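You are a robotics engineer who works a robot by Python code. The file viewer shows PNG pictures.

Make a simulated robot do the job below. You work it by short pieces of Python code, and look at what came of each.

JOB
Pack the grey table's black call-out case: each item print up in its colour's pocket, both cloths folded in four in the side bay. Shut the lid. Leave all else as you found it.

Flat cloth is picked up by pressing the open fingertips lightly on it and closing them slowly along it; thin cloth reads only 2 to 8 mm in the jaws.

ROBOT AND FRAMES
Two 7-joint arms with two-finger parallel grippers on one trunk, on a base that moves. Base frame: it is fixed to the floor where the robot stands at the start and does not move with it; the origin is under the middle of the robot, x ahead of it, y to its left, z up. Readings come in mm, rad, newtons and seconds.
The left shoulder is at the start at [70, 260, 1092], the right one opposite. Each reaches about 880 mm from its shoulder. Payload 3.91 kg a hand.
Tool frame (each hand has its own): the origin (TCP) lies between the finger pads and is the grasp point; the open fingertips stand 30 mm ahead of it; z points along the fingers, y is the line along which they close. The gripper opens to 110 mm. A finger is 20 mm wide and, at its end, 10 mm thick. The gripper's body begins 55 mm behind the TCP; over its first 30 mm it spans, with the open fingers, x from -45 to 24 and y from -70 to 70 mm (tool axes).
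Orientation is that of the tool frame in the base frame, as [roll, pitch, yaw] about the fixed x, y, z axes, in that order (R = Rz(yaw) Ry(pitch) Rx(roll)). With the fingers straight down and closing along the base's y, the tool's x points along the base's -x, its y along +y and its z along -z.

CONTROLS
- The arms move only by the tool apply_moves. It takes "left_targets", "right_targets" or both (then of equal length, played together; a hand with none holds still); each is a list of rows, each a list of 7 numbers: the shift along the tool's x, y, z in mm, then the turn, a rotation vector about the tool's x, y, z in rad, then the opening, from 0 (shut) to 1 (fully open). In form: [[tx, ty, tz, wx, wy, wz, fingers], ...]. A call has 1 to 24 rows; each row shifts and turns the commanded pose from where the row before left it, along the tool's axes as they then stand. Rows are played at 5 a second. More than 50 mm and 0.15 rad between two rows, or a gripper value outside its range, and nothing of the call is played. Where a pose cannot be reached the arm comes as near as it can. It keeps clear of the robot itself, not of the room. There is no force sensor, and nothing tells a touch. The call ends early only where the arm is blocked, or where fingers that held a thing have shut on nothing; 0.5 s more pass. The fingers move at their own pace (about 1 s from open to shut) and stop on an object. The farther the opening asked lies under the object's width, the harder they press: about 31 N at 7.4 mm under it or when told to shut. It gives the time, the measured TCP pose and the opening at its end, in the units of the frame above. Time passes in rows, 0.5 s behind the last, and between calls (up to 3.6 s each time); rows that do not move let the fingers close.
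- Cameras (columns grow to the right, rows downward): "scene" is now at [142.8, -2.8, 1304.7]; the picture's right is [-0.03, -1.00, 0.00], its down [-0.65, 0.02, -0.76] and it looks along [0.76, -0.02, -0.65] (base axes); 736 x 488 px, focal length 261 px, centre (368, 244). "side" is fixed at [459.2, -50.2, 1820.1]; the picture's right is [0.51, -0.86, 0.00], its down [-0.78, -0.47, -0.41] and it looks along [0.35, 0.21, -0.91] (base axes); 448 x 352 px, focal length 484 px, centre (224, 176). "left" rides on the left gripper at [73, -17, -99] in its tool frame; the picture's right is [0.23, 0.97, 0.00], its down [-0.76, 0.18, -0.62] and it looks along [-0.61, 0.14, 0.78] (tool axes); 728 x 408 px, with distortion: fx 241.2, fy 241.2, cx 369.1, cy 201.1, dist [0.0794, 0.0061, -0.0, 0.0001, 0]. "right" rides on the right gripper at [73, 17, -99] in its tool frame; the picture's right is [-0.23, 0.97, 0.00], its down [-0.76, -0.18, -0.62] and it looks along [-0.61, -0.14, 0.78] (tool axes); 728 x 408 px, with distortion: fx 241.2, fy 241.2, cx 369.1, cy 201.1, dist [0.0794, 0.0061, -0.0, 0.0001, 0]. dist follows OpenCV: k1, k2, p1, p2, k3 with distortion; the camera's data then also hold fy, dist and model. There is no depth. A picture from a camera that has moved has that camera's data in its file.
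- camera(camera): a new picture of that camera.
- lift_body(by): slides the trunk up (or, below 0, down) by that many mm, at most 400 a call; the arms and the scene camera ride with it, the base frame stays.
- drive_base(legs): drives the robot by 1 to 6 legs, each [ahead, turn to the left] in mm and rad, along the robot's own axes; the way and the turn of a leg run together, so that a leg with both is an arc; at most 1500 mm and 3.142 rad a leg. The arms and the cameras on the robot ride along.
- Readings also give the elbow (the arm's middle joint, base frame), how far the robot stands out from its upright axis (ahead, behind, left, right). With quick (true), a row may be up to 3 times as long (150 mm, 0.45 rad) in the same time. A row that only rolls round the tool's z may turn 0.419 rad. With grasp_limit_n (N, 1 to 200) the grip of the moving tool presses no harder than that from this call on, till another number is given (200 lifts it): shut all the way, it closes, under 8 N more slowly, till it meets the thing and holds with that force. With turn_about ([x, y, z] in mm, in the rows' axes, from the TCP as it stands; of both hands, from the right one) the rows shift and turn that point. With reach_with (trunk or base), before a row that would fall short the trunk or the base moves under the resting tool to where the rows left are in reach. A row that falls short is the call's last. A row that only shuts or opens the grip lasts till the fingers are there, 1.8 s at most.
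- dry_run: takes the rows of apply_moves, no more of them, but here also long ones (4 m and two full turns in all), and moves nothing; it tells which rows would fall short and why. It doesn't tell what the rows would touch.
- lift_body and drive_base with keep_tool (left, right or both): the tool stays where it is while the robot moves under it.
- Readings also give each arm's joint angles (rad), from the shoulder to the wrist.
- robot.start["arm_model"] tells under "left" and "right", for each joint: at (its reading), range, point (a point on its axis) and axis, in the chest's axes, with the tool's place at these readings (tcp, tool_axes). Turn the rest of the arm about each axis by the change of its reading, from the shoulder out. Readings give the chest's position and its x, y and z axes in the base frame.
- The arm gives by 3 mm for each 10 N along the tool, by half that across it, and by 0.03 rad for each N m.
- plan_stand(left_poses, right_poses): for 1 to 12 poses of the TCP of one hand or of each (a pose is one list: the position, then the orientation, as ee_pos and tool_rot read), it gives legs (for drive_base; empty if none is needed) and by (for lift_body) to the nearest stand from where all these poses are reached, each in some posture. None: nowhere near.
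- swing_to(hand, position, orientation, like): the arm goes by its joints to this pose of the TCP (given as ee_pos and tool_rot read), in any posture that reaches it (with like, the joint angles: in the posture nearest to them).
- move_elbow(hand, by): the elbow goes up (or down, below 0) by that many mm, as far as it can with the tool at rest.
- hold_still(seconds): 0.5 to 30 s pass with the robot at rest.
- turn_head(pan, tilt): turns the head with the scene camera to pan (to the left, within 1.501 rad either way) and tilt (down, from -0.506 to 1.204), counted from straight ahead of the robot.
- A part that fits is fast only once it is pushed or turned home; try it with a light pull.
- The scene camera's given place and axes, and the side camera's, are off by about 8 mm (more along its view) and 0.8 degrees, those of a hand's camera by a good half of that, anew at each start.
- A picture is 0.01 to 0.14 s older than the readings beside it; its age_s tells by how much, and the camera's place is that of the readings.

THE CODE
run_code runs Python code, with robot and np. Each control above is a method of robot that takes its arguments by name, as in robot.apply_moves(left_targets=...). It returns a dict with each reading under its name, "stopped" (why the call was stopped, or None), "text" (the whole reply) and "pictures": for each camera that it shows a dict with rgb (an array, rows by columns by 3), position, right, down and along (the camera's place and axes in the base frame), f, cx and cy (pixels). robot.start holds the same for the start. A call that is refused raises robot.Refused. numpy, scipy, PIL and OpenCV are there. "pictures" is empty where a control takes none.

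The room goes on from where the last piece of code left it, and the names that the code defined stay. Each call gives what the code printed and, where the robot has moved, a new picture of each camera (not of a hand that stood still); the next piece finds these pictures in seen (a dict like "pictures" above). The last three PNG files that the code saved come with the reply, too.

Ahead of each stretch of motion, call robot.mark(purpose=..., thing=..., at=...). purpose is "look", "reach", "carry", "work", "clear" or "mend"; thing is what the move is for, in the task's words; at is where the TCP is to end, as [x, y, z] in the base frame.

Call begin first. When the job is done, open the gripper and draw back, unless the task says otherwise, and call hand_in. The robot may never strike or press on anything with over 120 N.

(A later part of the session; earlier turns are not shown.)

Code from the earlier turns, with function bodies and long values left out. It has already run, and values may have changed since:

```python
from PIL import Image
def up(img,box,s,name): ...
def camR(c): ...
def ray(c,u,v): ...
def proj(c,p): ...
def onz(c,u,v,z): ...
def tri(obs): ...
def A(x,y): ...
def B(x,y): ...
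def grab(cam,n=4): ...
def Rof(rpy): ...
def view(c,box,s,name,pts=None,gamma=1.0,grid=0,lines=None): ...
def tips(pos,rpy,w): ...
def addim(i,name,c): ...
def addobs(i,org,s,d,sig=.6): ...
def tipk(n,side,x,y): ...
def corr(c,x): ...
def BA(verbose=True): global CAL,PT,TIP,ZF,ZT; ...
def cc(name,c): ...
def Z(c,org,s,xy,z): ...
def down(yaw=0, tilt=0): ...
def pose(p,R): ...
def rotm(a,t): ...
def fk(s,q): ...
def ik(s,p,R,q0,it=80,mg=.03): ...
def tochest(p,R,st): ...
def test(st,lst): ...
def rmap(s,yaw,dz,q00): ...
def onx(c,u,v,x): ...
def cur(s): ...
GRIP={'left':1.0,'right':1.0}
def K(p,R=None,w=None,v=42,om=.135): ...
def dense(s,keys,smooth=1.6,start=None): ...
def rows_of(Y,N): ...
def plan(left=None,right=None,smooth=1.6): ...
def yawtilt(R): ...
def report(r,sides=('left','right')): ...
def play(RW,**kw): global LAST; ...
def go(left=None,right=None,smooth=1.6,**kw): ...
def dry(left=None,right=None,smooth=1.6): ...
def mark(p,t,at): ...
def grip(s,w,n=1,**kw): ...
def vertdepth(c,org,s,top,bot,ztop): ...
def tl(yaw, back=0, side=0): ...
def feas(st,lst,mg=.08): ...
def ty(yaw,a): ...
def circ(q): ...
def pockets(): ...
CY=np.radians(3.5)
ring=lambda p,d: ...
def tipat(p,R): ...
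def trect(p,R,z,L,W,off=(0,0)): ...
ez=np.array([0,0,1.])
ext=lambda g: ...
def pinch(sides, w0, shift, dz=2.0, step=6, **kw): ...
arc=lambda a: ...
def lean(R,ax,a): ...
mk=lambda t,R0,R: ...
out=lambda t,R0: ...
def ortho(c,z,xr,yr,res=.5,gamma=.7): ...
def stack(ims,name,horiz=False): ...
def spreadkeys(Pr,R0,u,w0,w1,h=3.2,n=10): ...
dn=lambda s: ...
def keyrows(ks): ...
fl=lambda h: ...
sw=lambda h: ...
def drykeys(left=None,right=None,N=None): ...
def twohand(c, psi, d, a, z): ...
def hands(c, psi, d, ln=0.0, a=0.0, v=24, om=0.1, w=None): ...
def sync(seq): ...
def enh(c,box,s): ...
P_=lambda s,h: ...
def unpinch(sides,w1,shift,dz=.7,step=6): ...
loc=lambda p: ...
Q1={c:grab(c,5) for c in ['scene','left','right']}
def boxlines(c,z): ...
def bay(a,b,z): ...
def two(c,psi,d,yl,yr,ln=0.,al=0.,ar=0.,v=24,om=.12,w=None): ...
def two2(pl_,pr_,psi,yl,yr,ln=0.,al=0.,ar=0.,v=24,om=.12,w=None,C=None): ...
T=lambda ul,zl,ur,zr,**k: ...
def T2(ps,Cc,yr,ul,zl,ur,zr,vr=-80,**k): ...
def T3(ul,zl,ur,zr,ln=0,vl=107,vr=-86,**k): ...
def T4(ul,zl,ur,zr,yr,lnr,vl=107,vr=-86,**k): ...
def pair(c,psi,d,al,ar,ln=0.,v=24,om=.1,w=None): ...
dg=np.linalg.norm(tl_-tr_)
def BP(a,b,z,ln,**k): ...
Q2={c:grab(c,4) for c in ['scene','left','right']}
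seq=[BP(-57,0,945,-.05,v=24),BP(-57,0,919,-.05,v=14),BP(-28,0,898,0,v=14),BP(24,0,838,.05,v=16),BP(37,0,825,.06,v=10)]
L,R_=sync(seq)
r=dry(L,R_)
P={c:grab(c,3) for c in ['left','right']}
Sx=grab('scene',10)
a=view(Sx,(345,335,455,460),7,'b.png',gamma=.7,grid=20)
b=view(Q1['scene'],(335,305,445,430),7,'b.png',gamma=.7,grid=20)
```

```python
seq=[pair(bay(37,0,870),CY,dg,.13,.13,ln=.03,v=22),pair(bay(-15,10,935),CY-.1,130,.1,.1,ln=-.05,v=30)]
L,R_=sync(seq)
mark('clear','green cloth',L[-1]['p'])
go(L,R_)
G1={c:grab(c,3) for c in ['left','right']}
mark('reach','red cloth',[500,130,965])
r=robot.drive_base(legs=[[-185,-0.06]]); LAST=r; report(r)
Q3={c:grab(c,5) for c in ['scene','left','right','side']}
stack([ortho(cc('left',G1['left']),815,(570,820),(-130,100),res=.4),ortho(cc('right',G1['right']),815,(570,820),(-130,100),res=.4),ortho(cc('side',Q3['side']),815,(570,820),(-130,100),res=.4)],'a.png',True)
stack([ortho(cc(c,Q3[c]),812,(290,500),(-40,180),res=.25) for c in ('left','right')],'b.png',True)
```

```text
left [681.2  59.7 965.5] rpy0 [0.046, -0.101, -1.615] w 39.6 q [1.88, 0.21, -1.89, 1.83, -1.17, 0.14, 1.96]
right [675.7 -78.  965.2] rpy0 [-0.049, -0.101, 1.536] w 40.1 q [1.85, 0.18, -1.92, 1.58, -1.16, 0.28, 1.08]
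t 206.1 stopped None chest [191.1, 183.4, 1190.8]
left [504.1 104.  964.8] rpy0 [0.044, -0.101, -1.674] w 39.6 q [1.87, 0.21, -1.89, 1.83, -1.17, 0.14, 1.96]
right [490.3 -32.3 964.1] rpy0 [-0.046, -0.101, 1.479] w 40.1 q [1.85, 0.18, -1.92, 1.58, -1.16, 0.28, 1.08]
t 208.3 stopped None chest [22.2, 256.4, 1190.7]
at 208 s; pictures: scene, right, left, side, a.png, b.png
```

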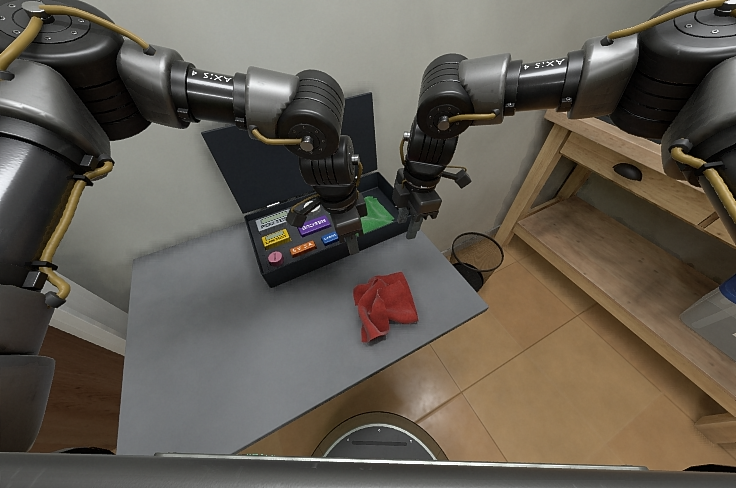

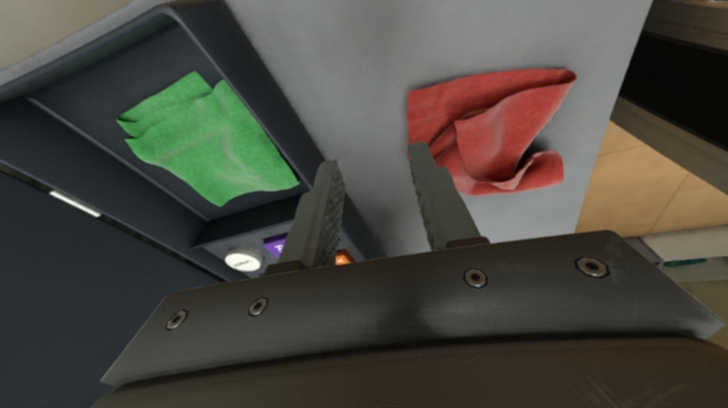

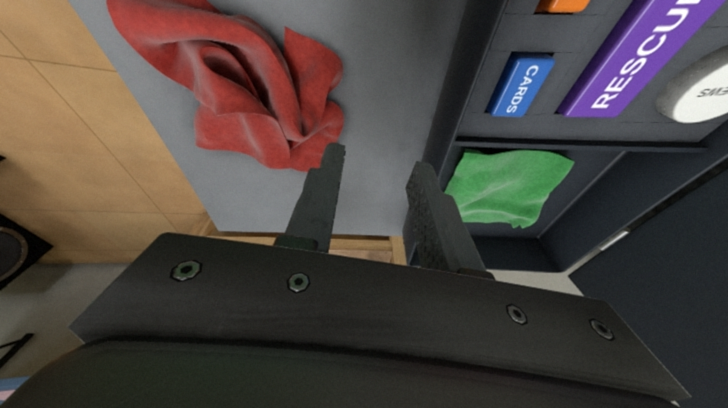

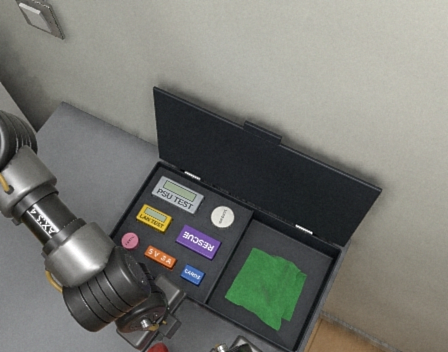

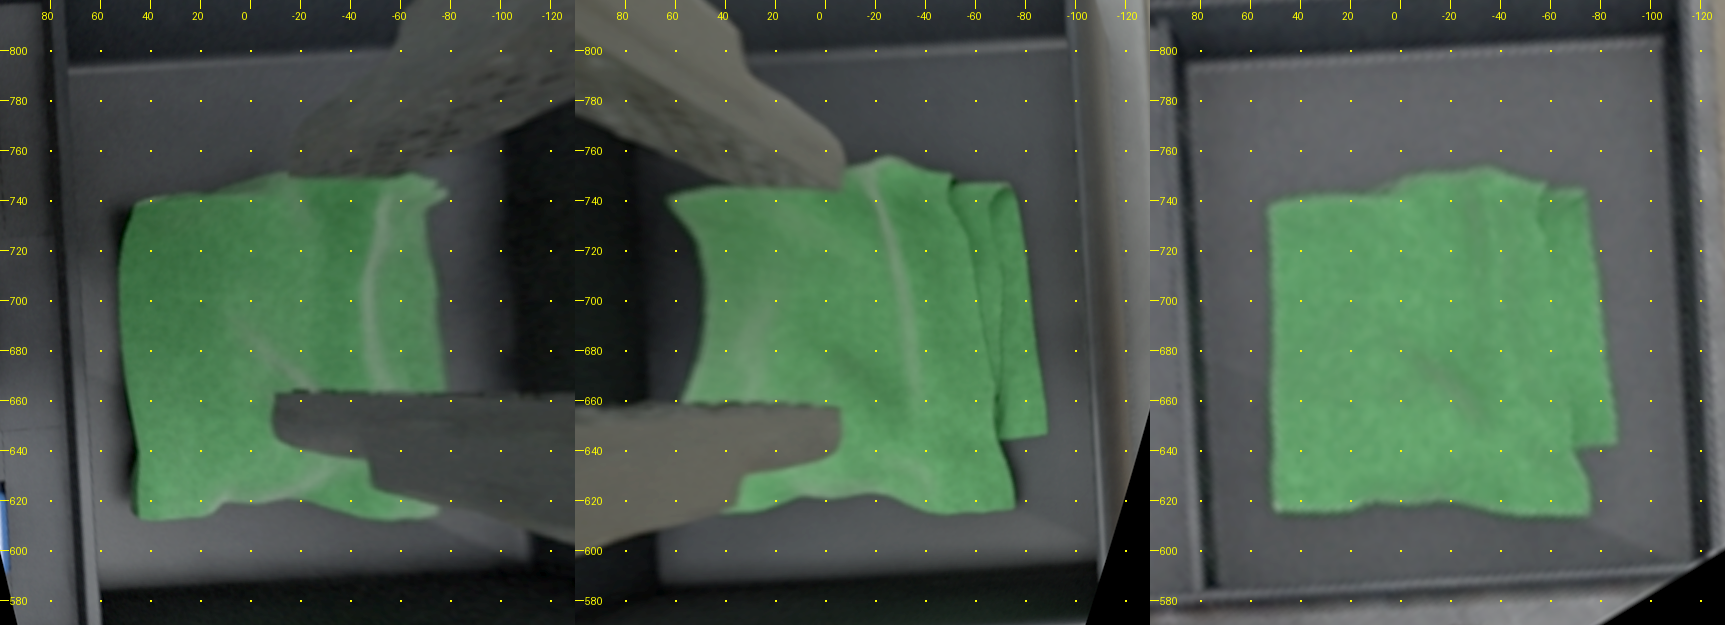

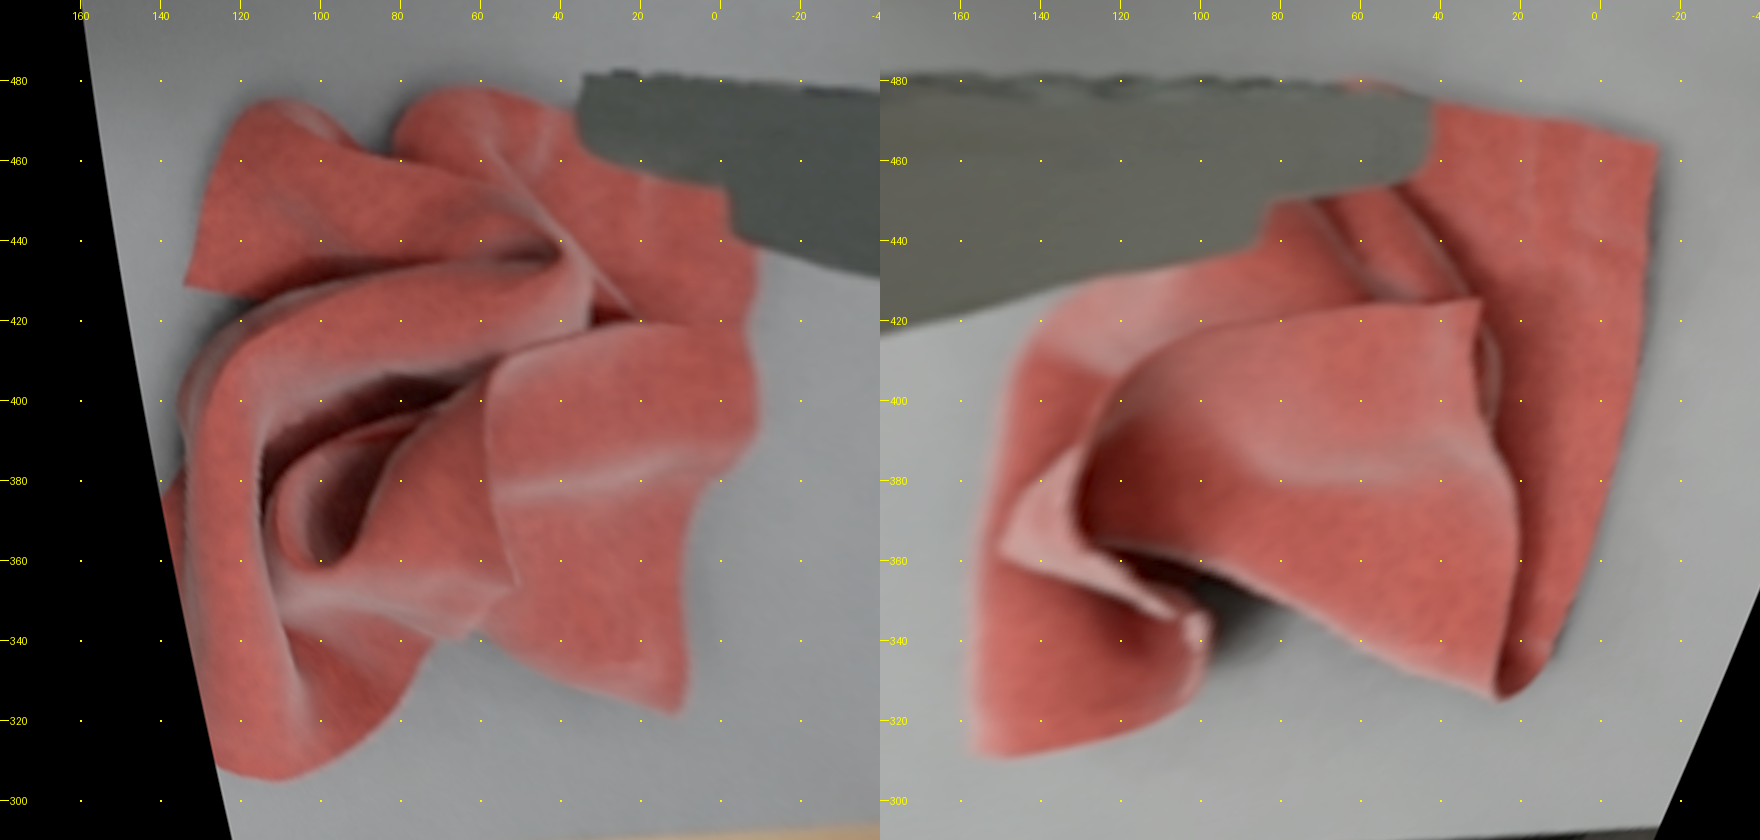

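```python
view(Q3['left'],(170,0,370,190),7,'a.png',gamma=.7,grid=20)
view(Q3['right'],(395,55,585,205),7,'b.png',gamma=.7,grid=20)
R3=cc('right',Q3['right']); R1=cc('right',Q1['right']); R2=cc('right',Q2['right']); S3=cc('scene',Q3['scene']); L3=cc('left',Q3['left']); S2=cc('scene',Sx)
print('A',tri([(R3,454,121),(R1,520.5,66),(R2,572,87),(S2,415.5,362)]))
print('D',tri([(R3,408,90),(R1,481,35.5),(S2,418.5,345)]))
print('E',tri([(L3,285,27),(R1,487,144),(S2,360,390)]))
```

```text
A (array([429.7,  14.9, 836.4]), [array([-0.8, -0.8]), array([0.1, 0.1]), array([0.6, 0.4]), array([-0.1,  0.1])])
D (array([464.2, -13.3, 807.7]), [array([-0.8,  0.3]), array([ 0.9, -0.7]), array([-0.2,  0.1])])
E (array([428.2, 132.2, 804. ]), [array([ 1.3, -0.1]), array([0.5, 0.1]), array([0.1, 0.2])])
at 208 s; pictures: a.png, b.png
```

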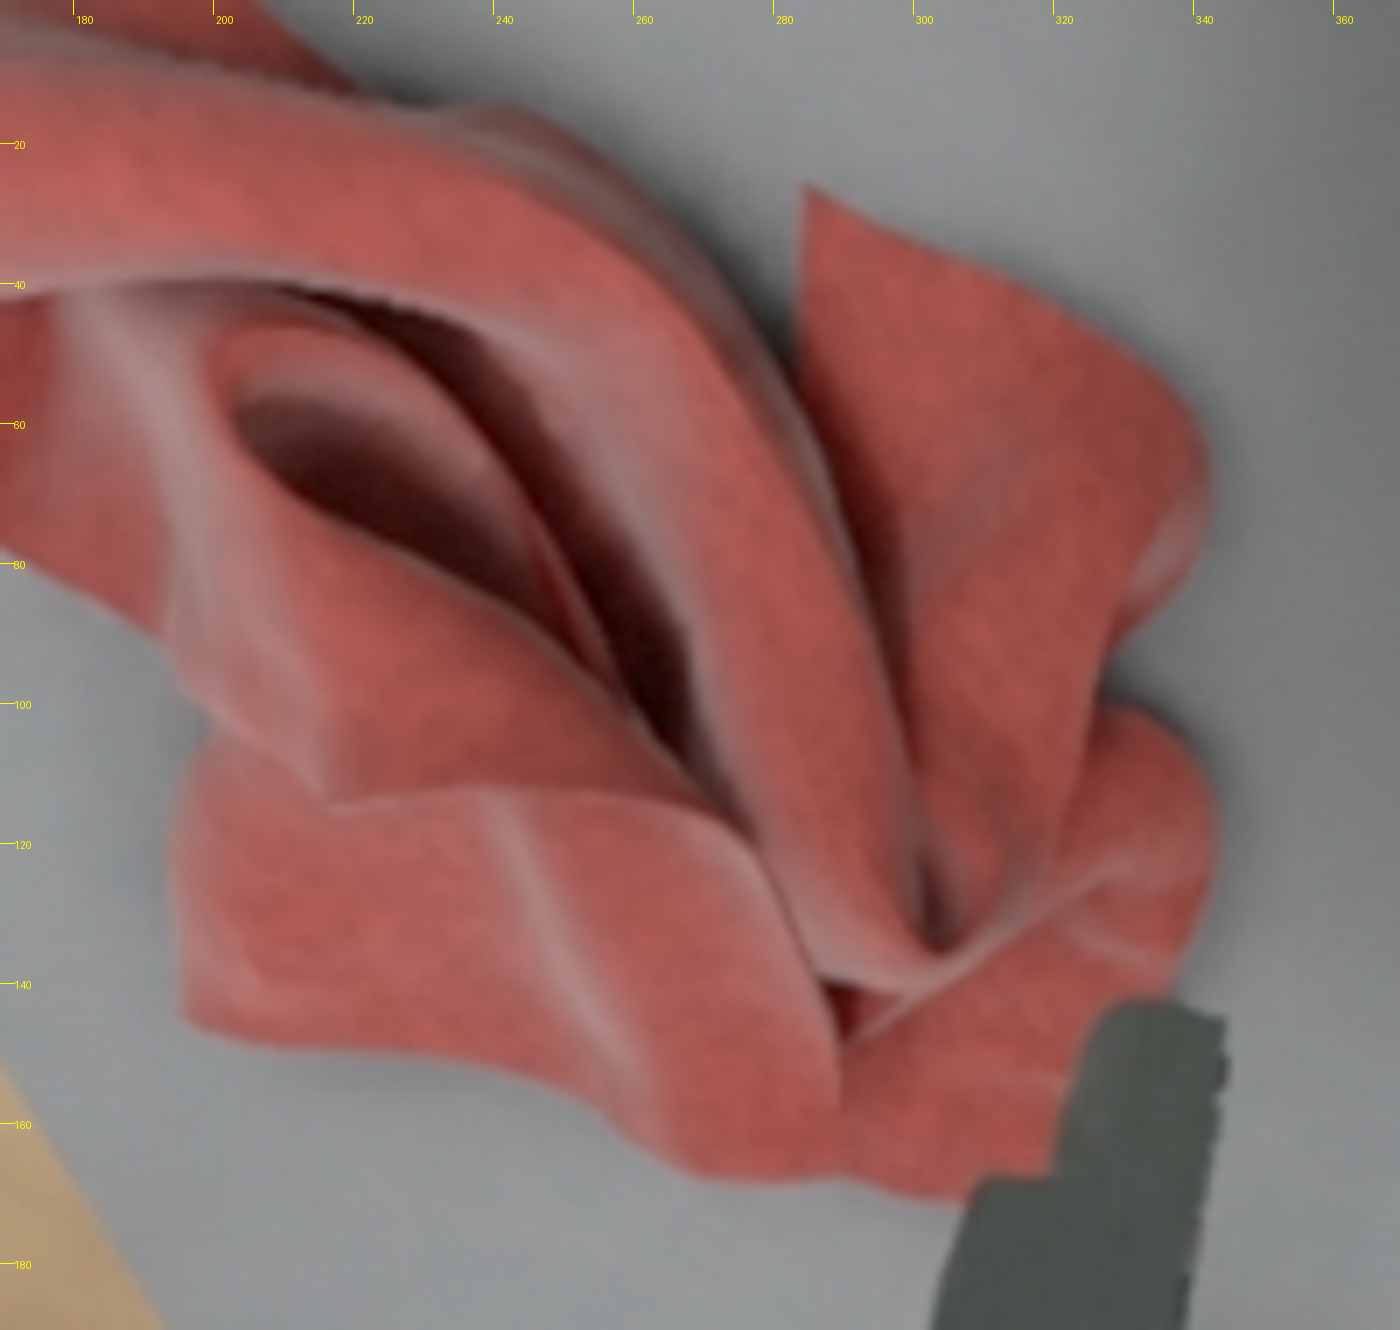

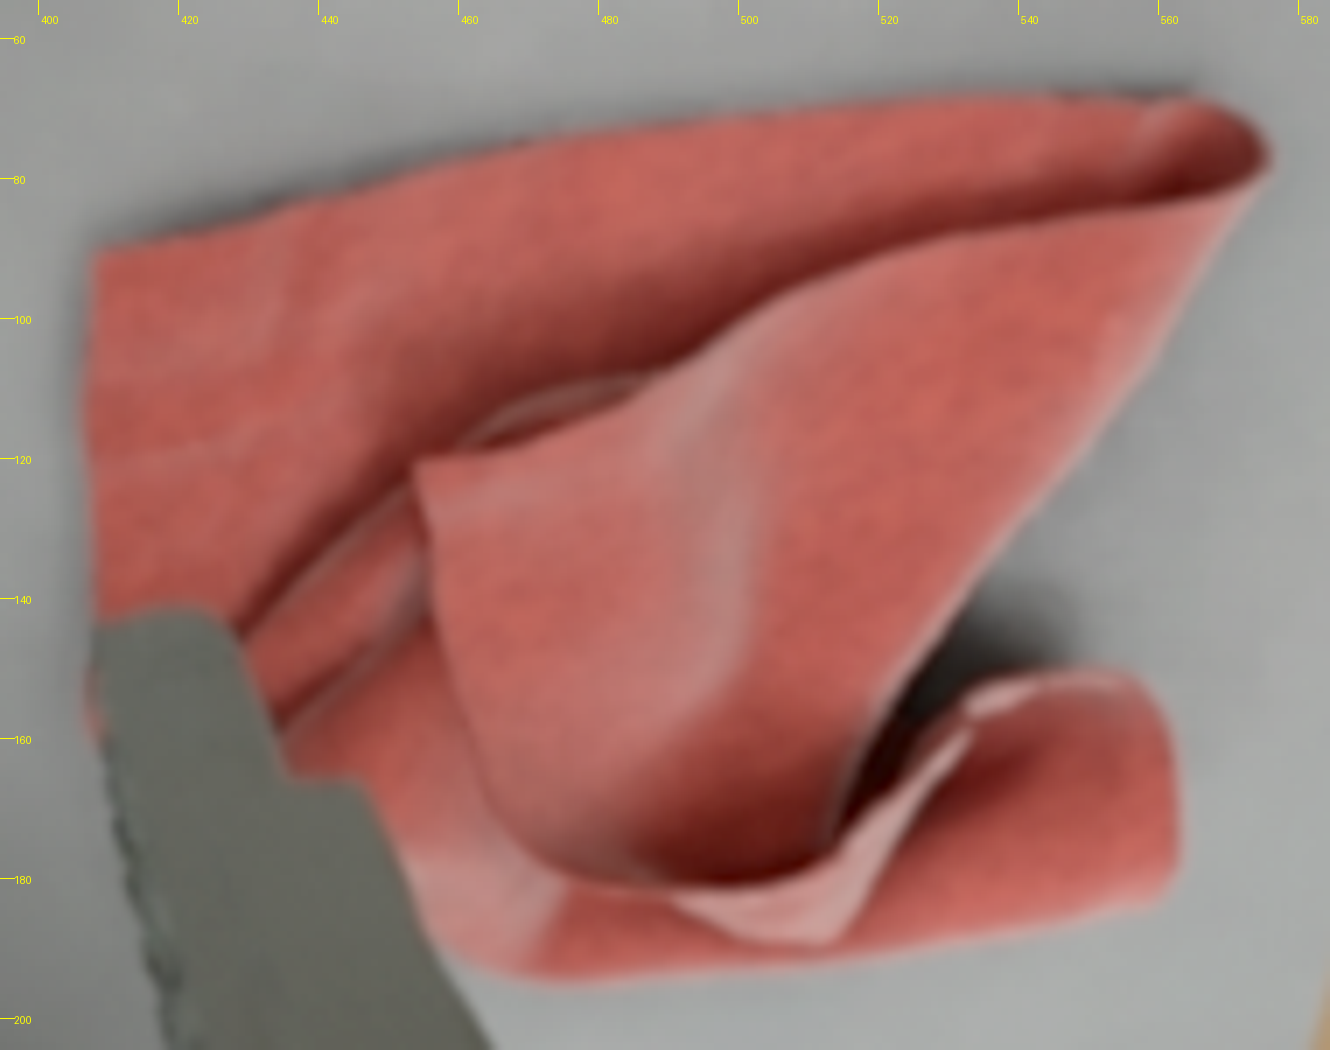

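```python
ax=np.array([np.cos(1.81),np.sin(1.81),0])   # left closing axis, toward the tip side
Rl=lean(down(-2.9),np.cross(ez,ax),.04); Rr=ty(1.43,-.12)
Ec=np.array([448,106,0.]); Dc=np.array([441,3.5,0.])
print(Rl[:,2],Rr[:,2])
L=[K(tipat(Ec+[5,8,870],Rl),Rl,36,v=22,om=.14),K(tipat(Ec+ez*845,Rl),Rl,36,v=16)]
R_=[K(tipat(Dc+[5,-6,870],Rr),Rr,37,v=10),K(tipat(Dc+[0,-3,845],Rr),Rr,37,v=16)]
r=dry(L,R_)
print(drykeys([K(tipat(Ec+ez*803,Rl),Rl,36)],[K(tipat(Dc+ez*803,Rr),Rr,36)]))
if 'every row' in r['text']:
    mark('reach','red cloth',Ec+ez*832)
    go(L,R_)
    P={c:grab(c,3) for c in ['left','right']}
    ims=[]
    for s,Cc,R in (('left',Ec,Rl),('right',Dc,Rr)):
        c=cc(s,P[s]); lines=[]
        for sg in (1,-1):
            lines.append(proj(c,[Cc+ez*804+R[:,1]*sg*a+R[:,0]*b for a,b in [(18,-10),(18,10),(28,10),(28,-10),(18,-10)]]))
        ims.append(view(P[s],(270,30,490,210),4,'a.png',gamma=.7,lines=lines))
    stack(ims,'a.png',True)
```

```text
[ 0. -0. -1.] [ 0.   0.1 -1. ]
dry 13 every row is in reach
every row is in reach
left [446.9 108.  874.9] rpy0 [0.042, -0.002, -2.903] w 36.5 q [1.78, 0.08, -2.06, 1.88, -1.03, 0.02, 0.88]
right [440.1  -3.  875.3] rpy0 [-0.002, -0.115, 1.43] w 37.3 q [1.67, 0.19, -1.93, 1.72, -1.11, 0.09, 1.23]
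t 211.4 stopped None chest [21.1, 256.8, 1191.0]
at 211 s; pictures: scene, right, left, side, a.png
```

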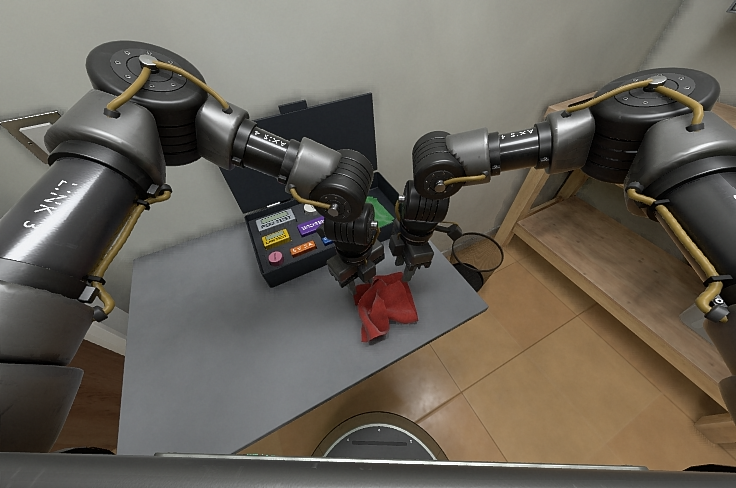

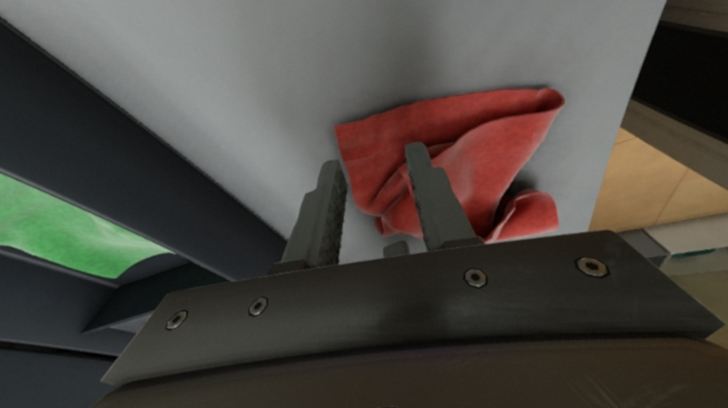

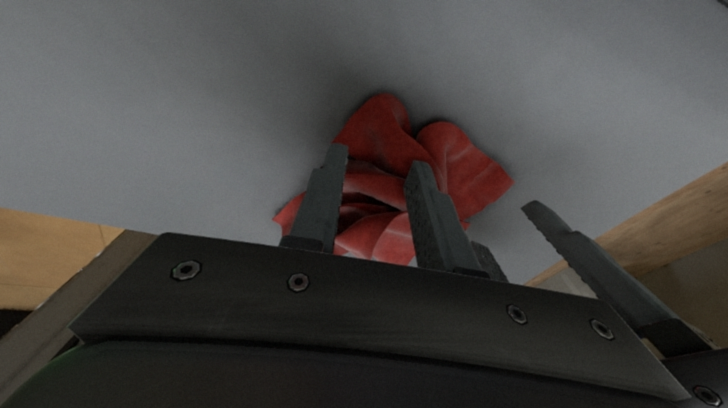

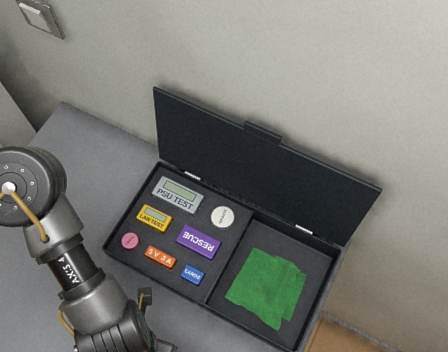

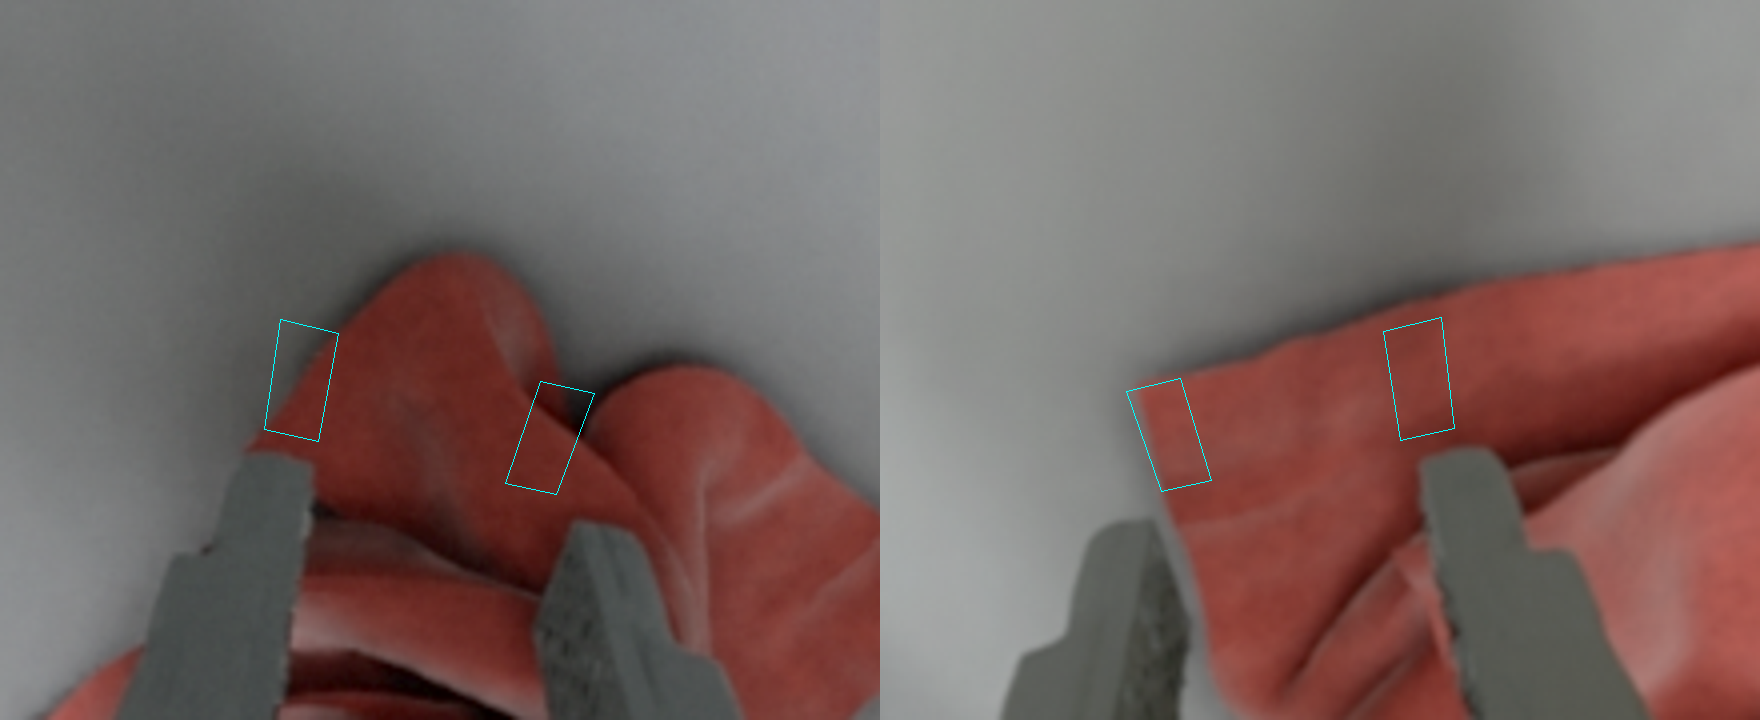

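```python
Ec=np.array([446,105.,0]); Dc=np.array([441,3.,0])
L=[K(tipat(Ec+[2,0,815],Rl),Rl,33,v=14),K(tipat(Ec+ez*802.8,Rl),Rl,33,v=8)]
R_=[K(tipat(Dc+[0,-1,815],Rr),Rr,37,v=14),K(tipat(Dc+ez*802.6,Rr),Rr,37,v=8)]
go(L,R_)
P0={c:grab(c,2) for c in ['left','right']}
# tool y of the left hand at yaw -2.9 points away from the tip side
print(cur('left')[1][:,1]@ax, cur('right')[1][:,1])
RW={}
for s,w0,sh in (('left',33,-.3),('right',37,-.5)):
    ws=list(np.linspace(w0,8,6)[1:])+[0]; rows=[[0,0,2,0,0,0,GRIP[s]]]; prev=w0
    for w in ws:
        rows.append([0,float(sh*(prev-max(w,4))),0,0,0,0,float(w/110)]); prev=w
    rows.append([0]*7); RW[s]=rows
play(RW)
P={c:grab(c,2) for c in ['left','right']}
stack([stack([view(X['left'],(270,70,490,210),4,'a.png',gamma=.7),view(X['right'],(270,70,490,210),4,'a.png',gamma=.7)],'a.png',True) or Image.open('a.png').copy() for X in (P0,P)],'a.png')
```

```text
left [445.8 105.5 833.6] rpy0 [0.039, 0.002, -2.898] w 32.6 q [1.69, 0.05, -2.1, 1.82, -1.01, -0.04, 0.85]
right [440.5  -0.2 832.7] rpy0 [-0.004, -0.124, 1.43] w 37.3 q [1.6, 0.17, -1.98, 1.67, -1.05, 0.03, 1.19]
t 213.3 stopped None chest [21.1, 257.0, 1191.2]
-0.9992442722924509 [-1.   0.1 -0. ]
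left [443.4 113.6 833.7] rpy0 [0.044, 0.003, -2.894] w 2.5 q [1.69, 0.07, -2.1, 1.85, -1.01, -0.06, 0.86]
right [455.6  -2.1 832.4] rpy0 [0.004, -0.126, 1.43] w 2.5 q [1.6, 0.15, -1.98, 1.59, -1.05, 0.08, 1.15]
t 215.1 stopped None chest [20.2, 257.2, 1191.2]
at 215 s; pictures: scene, right, left, side, a.png
```

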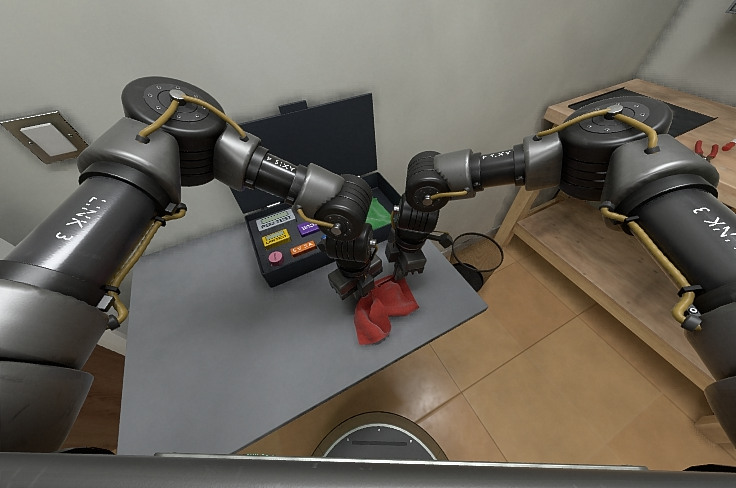

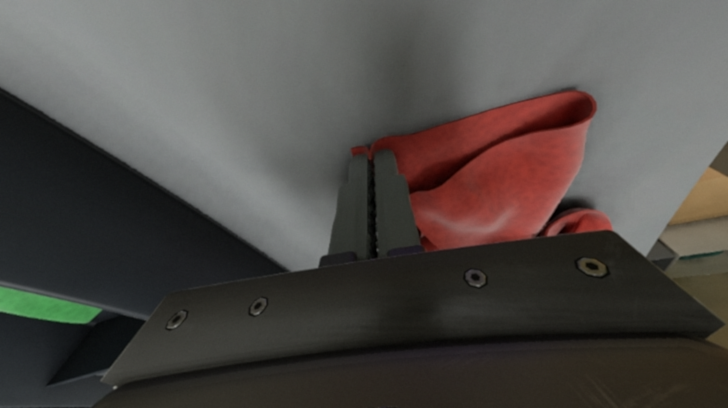

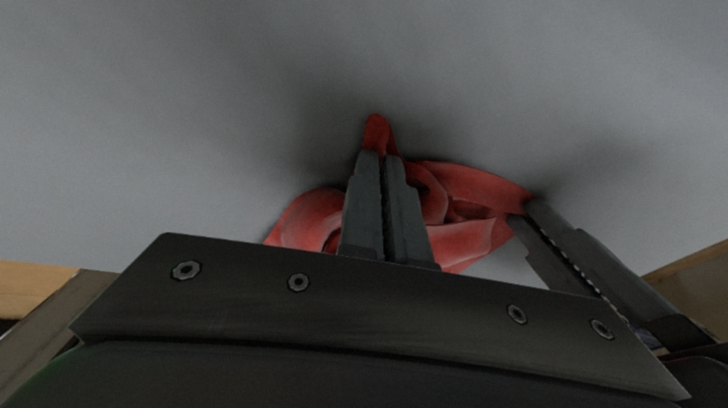

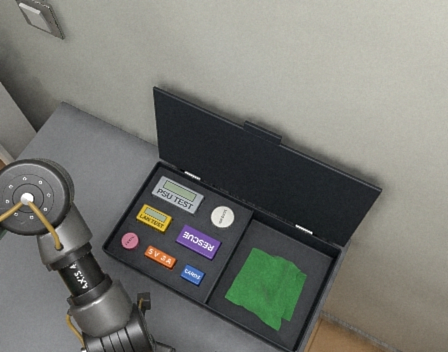

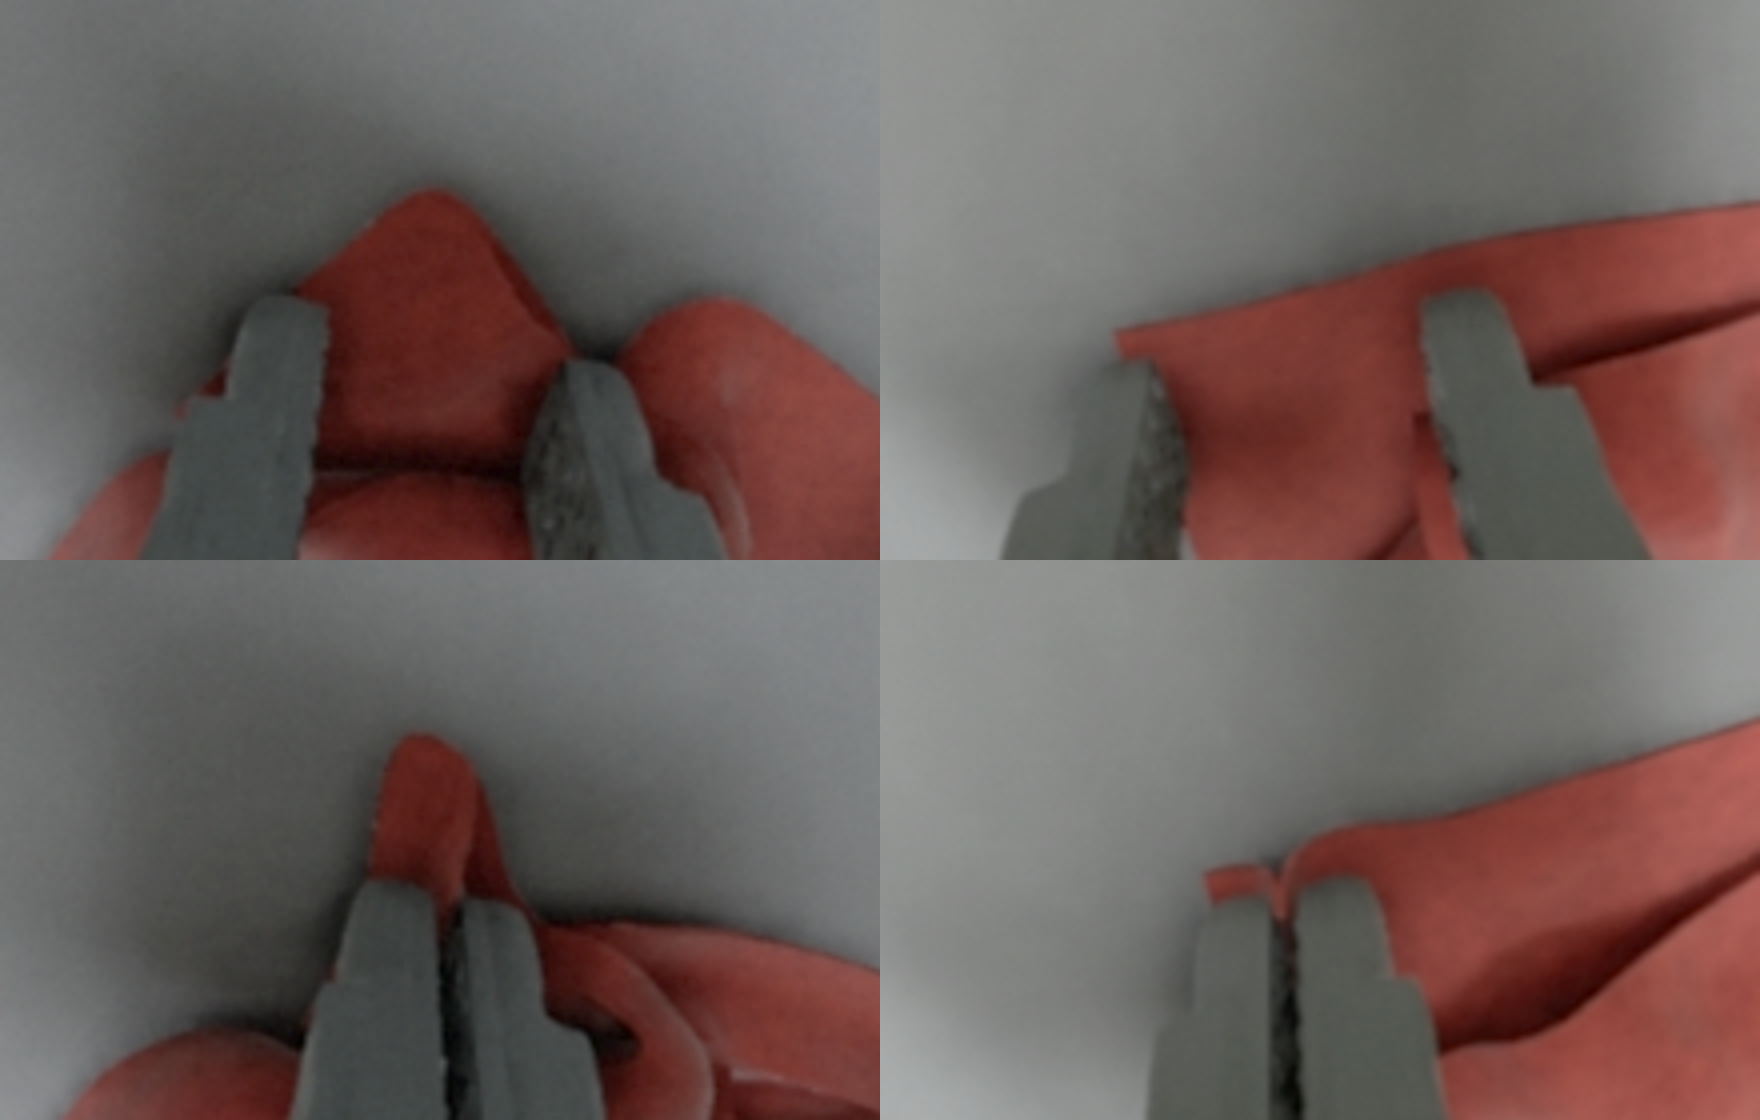

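```python
Ra=down(-3.4); Rb=down(-4.0); Rc2=down(-4.46); Rr=ty(1.43,-.1)
L=[K(tipat([452,135,870],Ra),Ra,None,v=20,om=.13),K(tipat([452,175,970],Rb),Rb,None,v=26,om=.13),K(tipat([449,215,1070],Rc2),Rc2,None,v=26,om=.13)]
R_=[K(tipat([452,0,870],Rr),Rr,None,v=17.5),K(tipat([442,12,970],Rr),Rr,None,v=22),K(tipat([431,30,1075],Rr),Rr,None,v=26)]
r=dry(L,R_)
if 'every row' in r['text']:
    mark('carry','red cloth',L[-1]['p'])
    go(L,R_)
    P={c:grab(c,1) for c in ['scene','left','right']}
    view(P['scene'],(260,140,480,360),5,'a.png',gamma=.7,grid=20)
```

```text
dry 15 every row is in reach
left [ 450.4  214.  1097.7] rpy0 [0.002, 0.002, 1.819] w 2.2 q [2.36, 0.37, -1.99, 2.2, -1.04, 0.53, -0.63]
right [ 431.6   27.7 1103. ] rpy0 [0.002, -0.103, 1.43] w 2.5 q [2.17, 0.16, -1.82, 1.78, -1.18, 0.57, 1.39]
t 218.6 stopped None chest [21.8, 256.6, 1190.5]
at 219 s; pictures: scene, right, left, side, a.png
```

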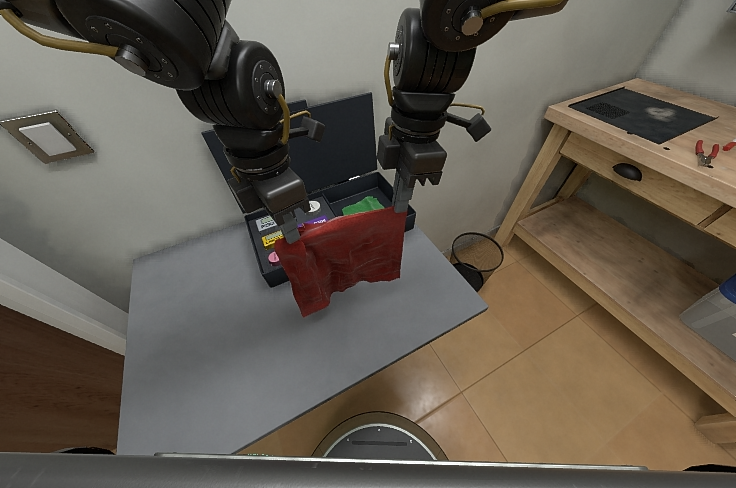

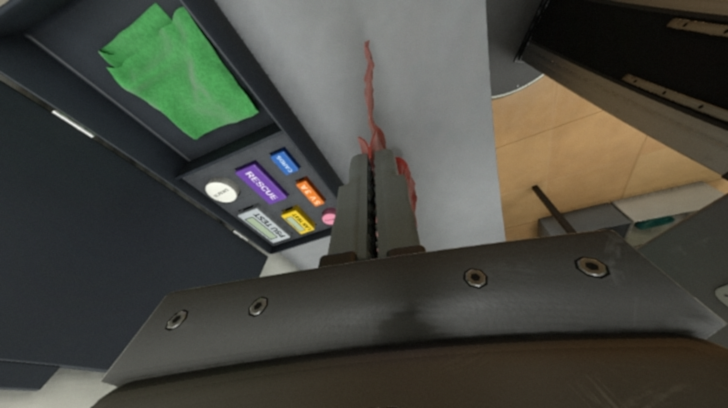

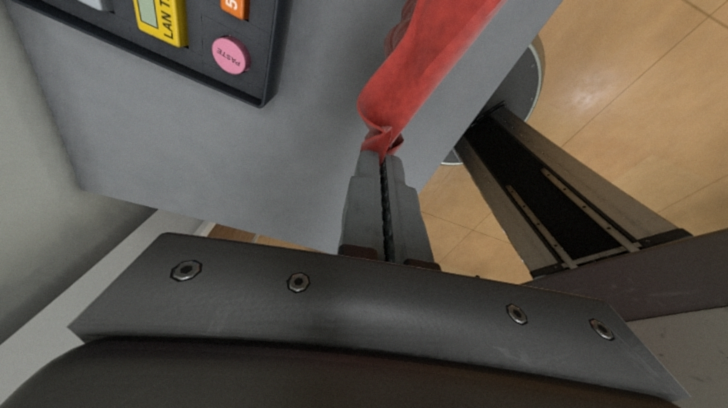

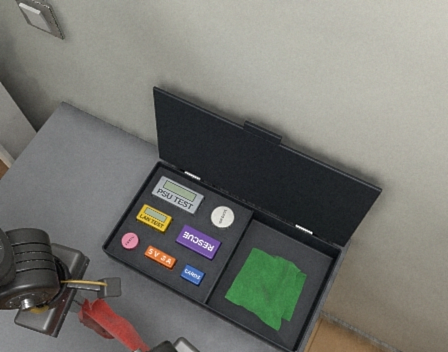

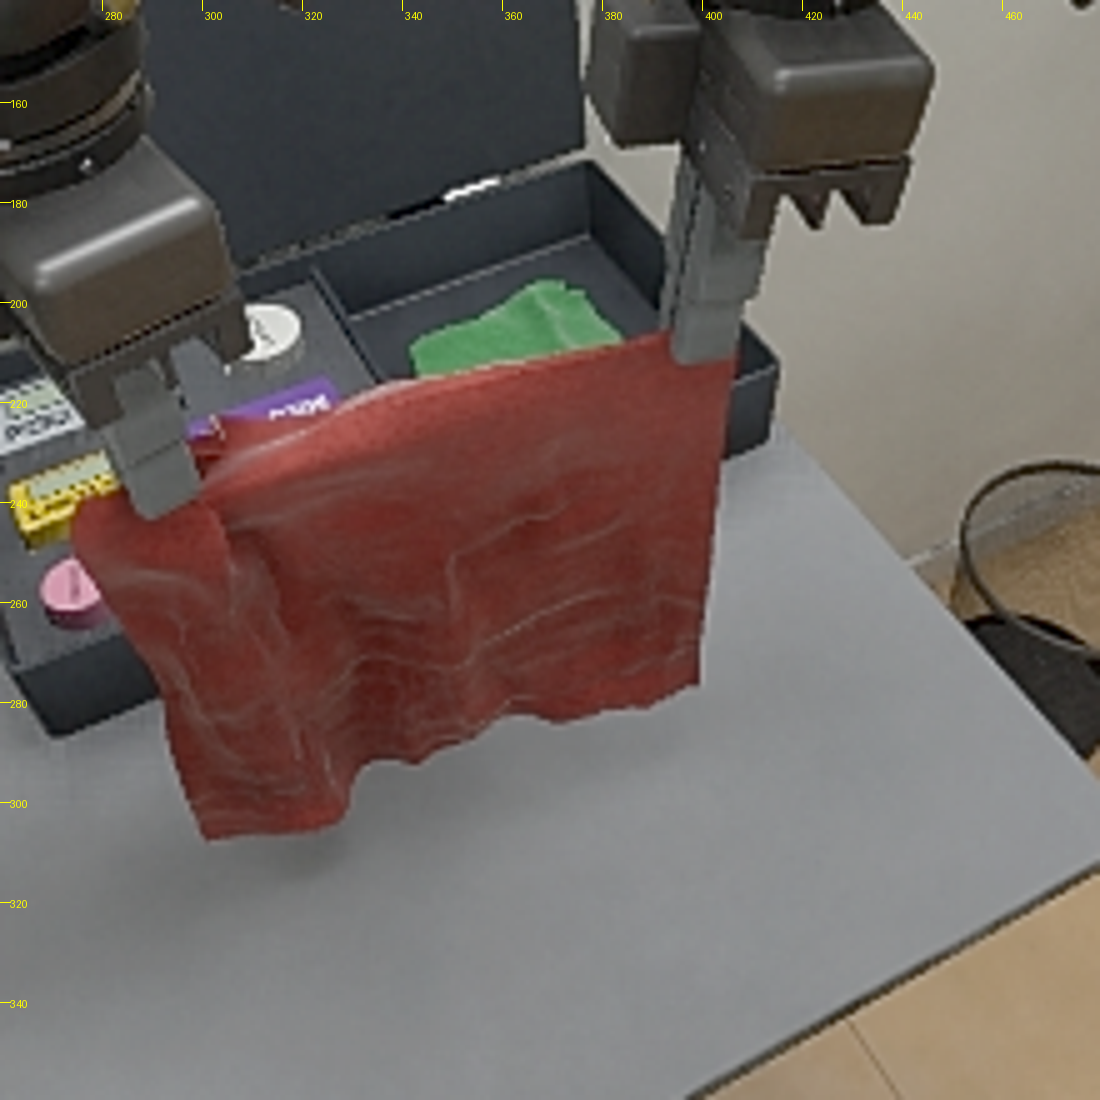

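```python
P={c:grab(c,4) for c in ['scene','left','right','side']}
stack([view(P['left'],(340,40,460,175),7,'a.png',gamma=.6,grid=20),view(P['scene'],(265,205,345,315),9,'a.png',gamma=.6,grid=20)],'a.png',True)
stack([view(P['right'],(330,30,440,230),5,'b.png',gamma=.6,grid=20),view(P['side'],(60,280,150,352),10,'b.png',gamma=.6,grid=20)],'b.png',True)
```

```text
at 221 s; pictures: a.png, b.png
```

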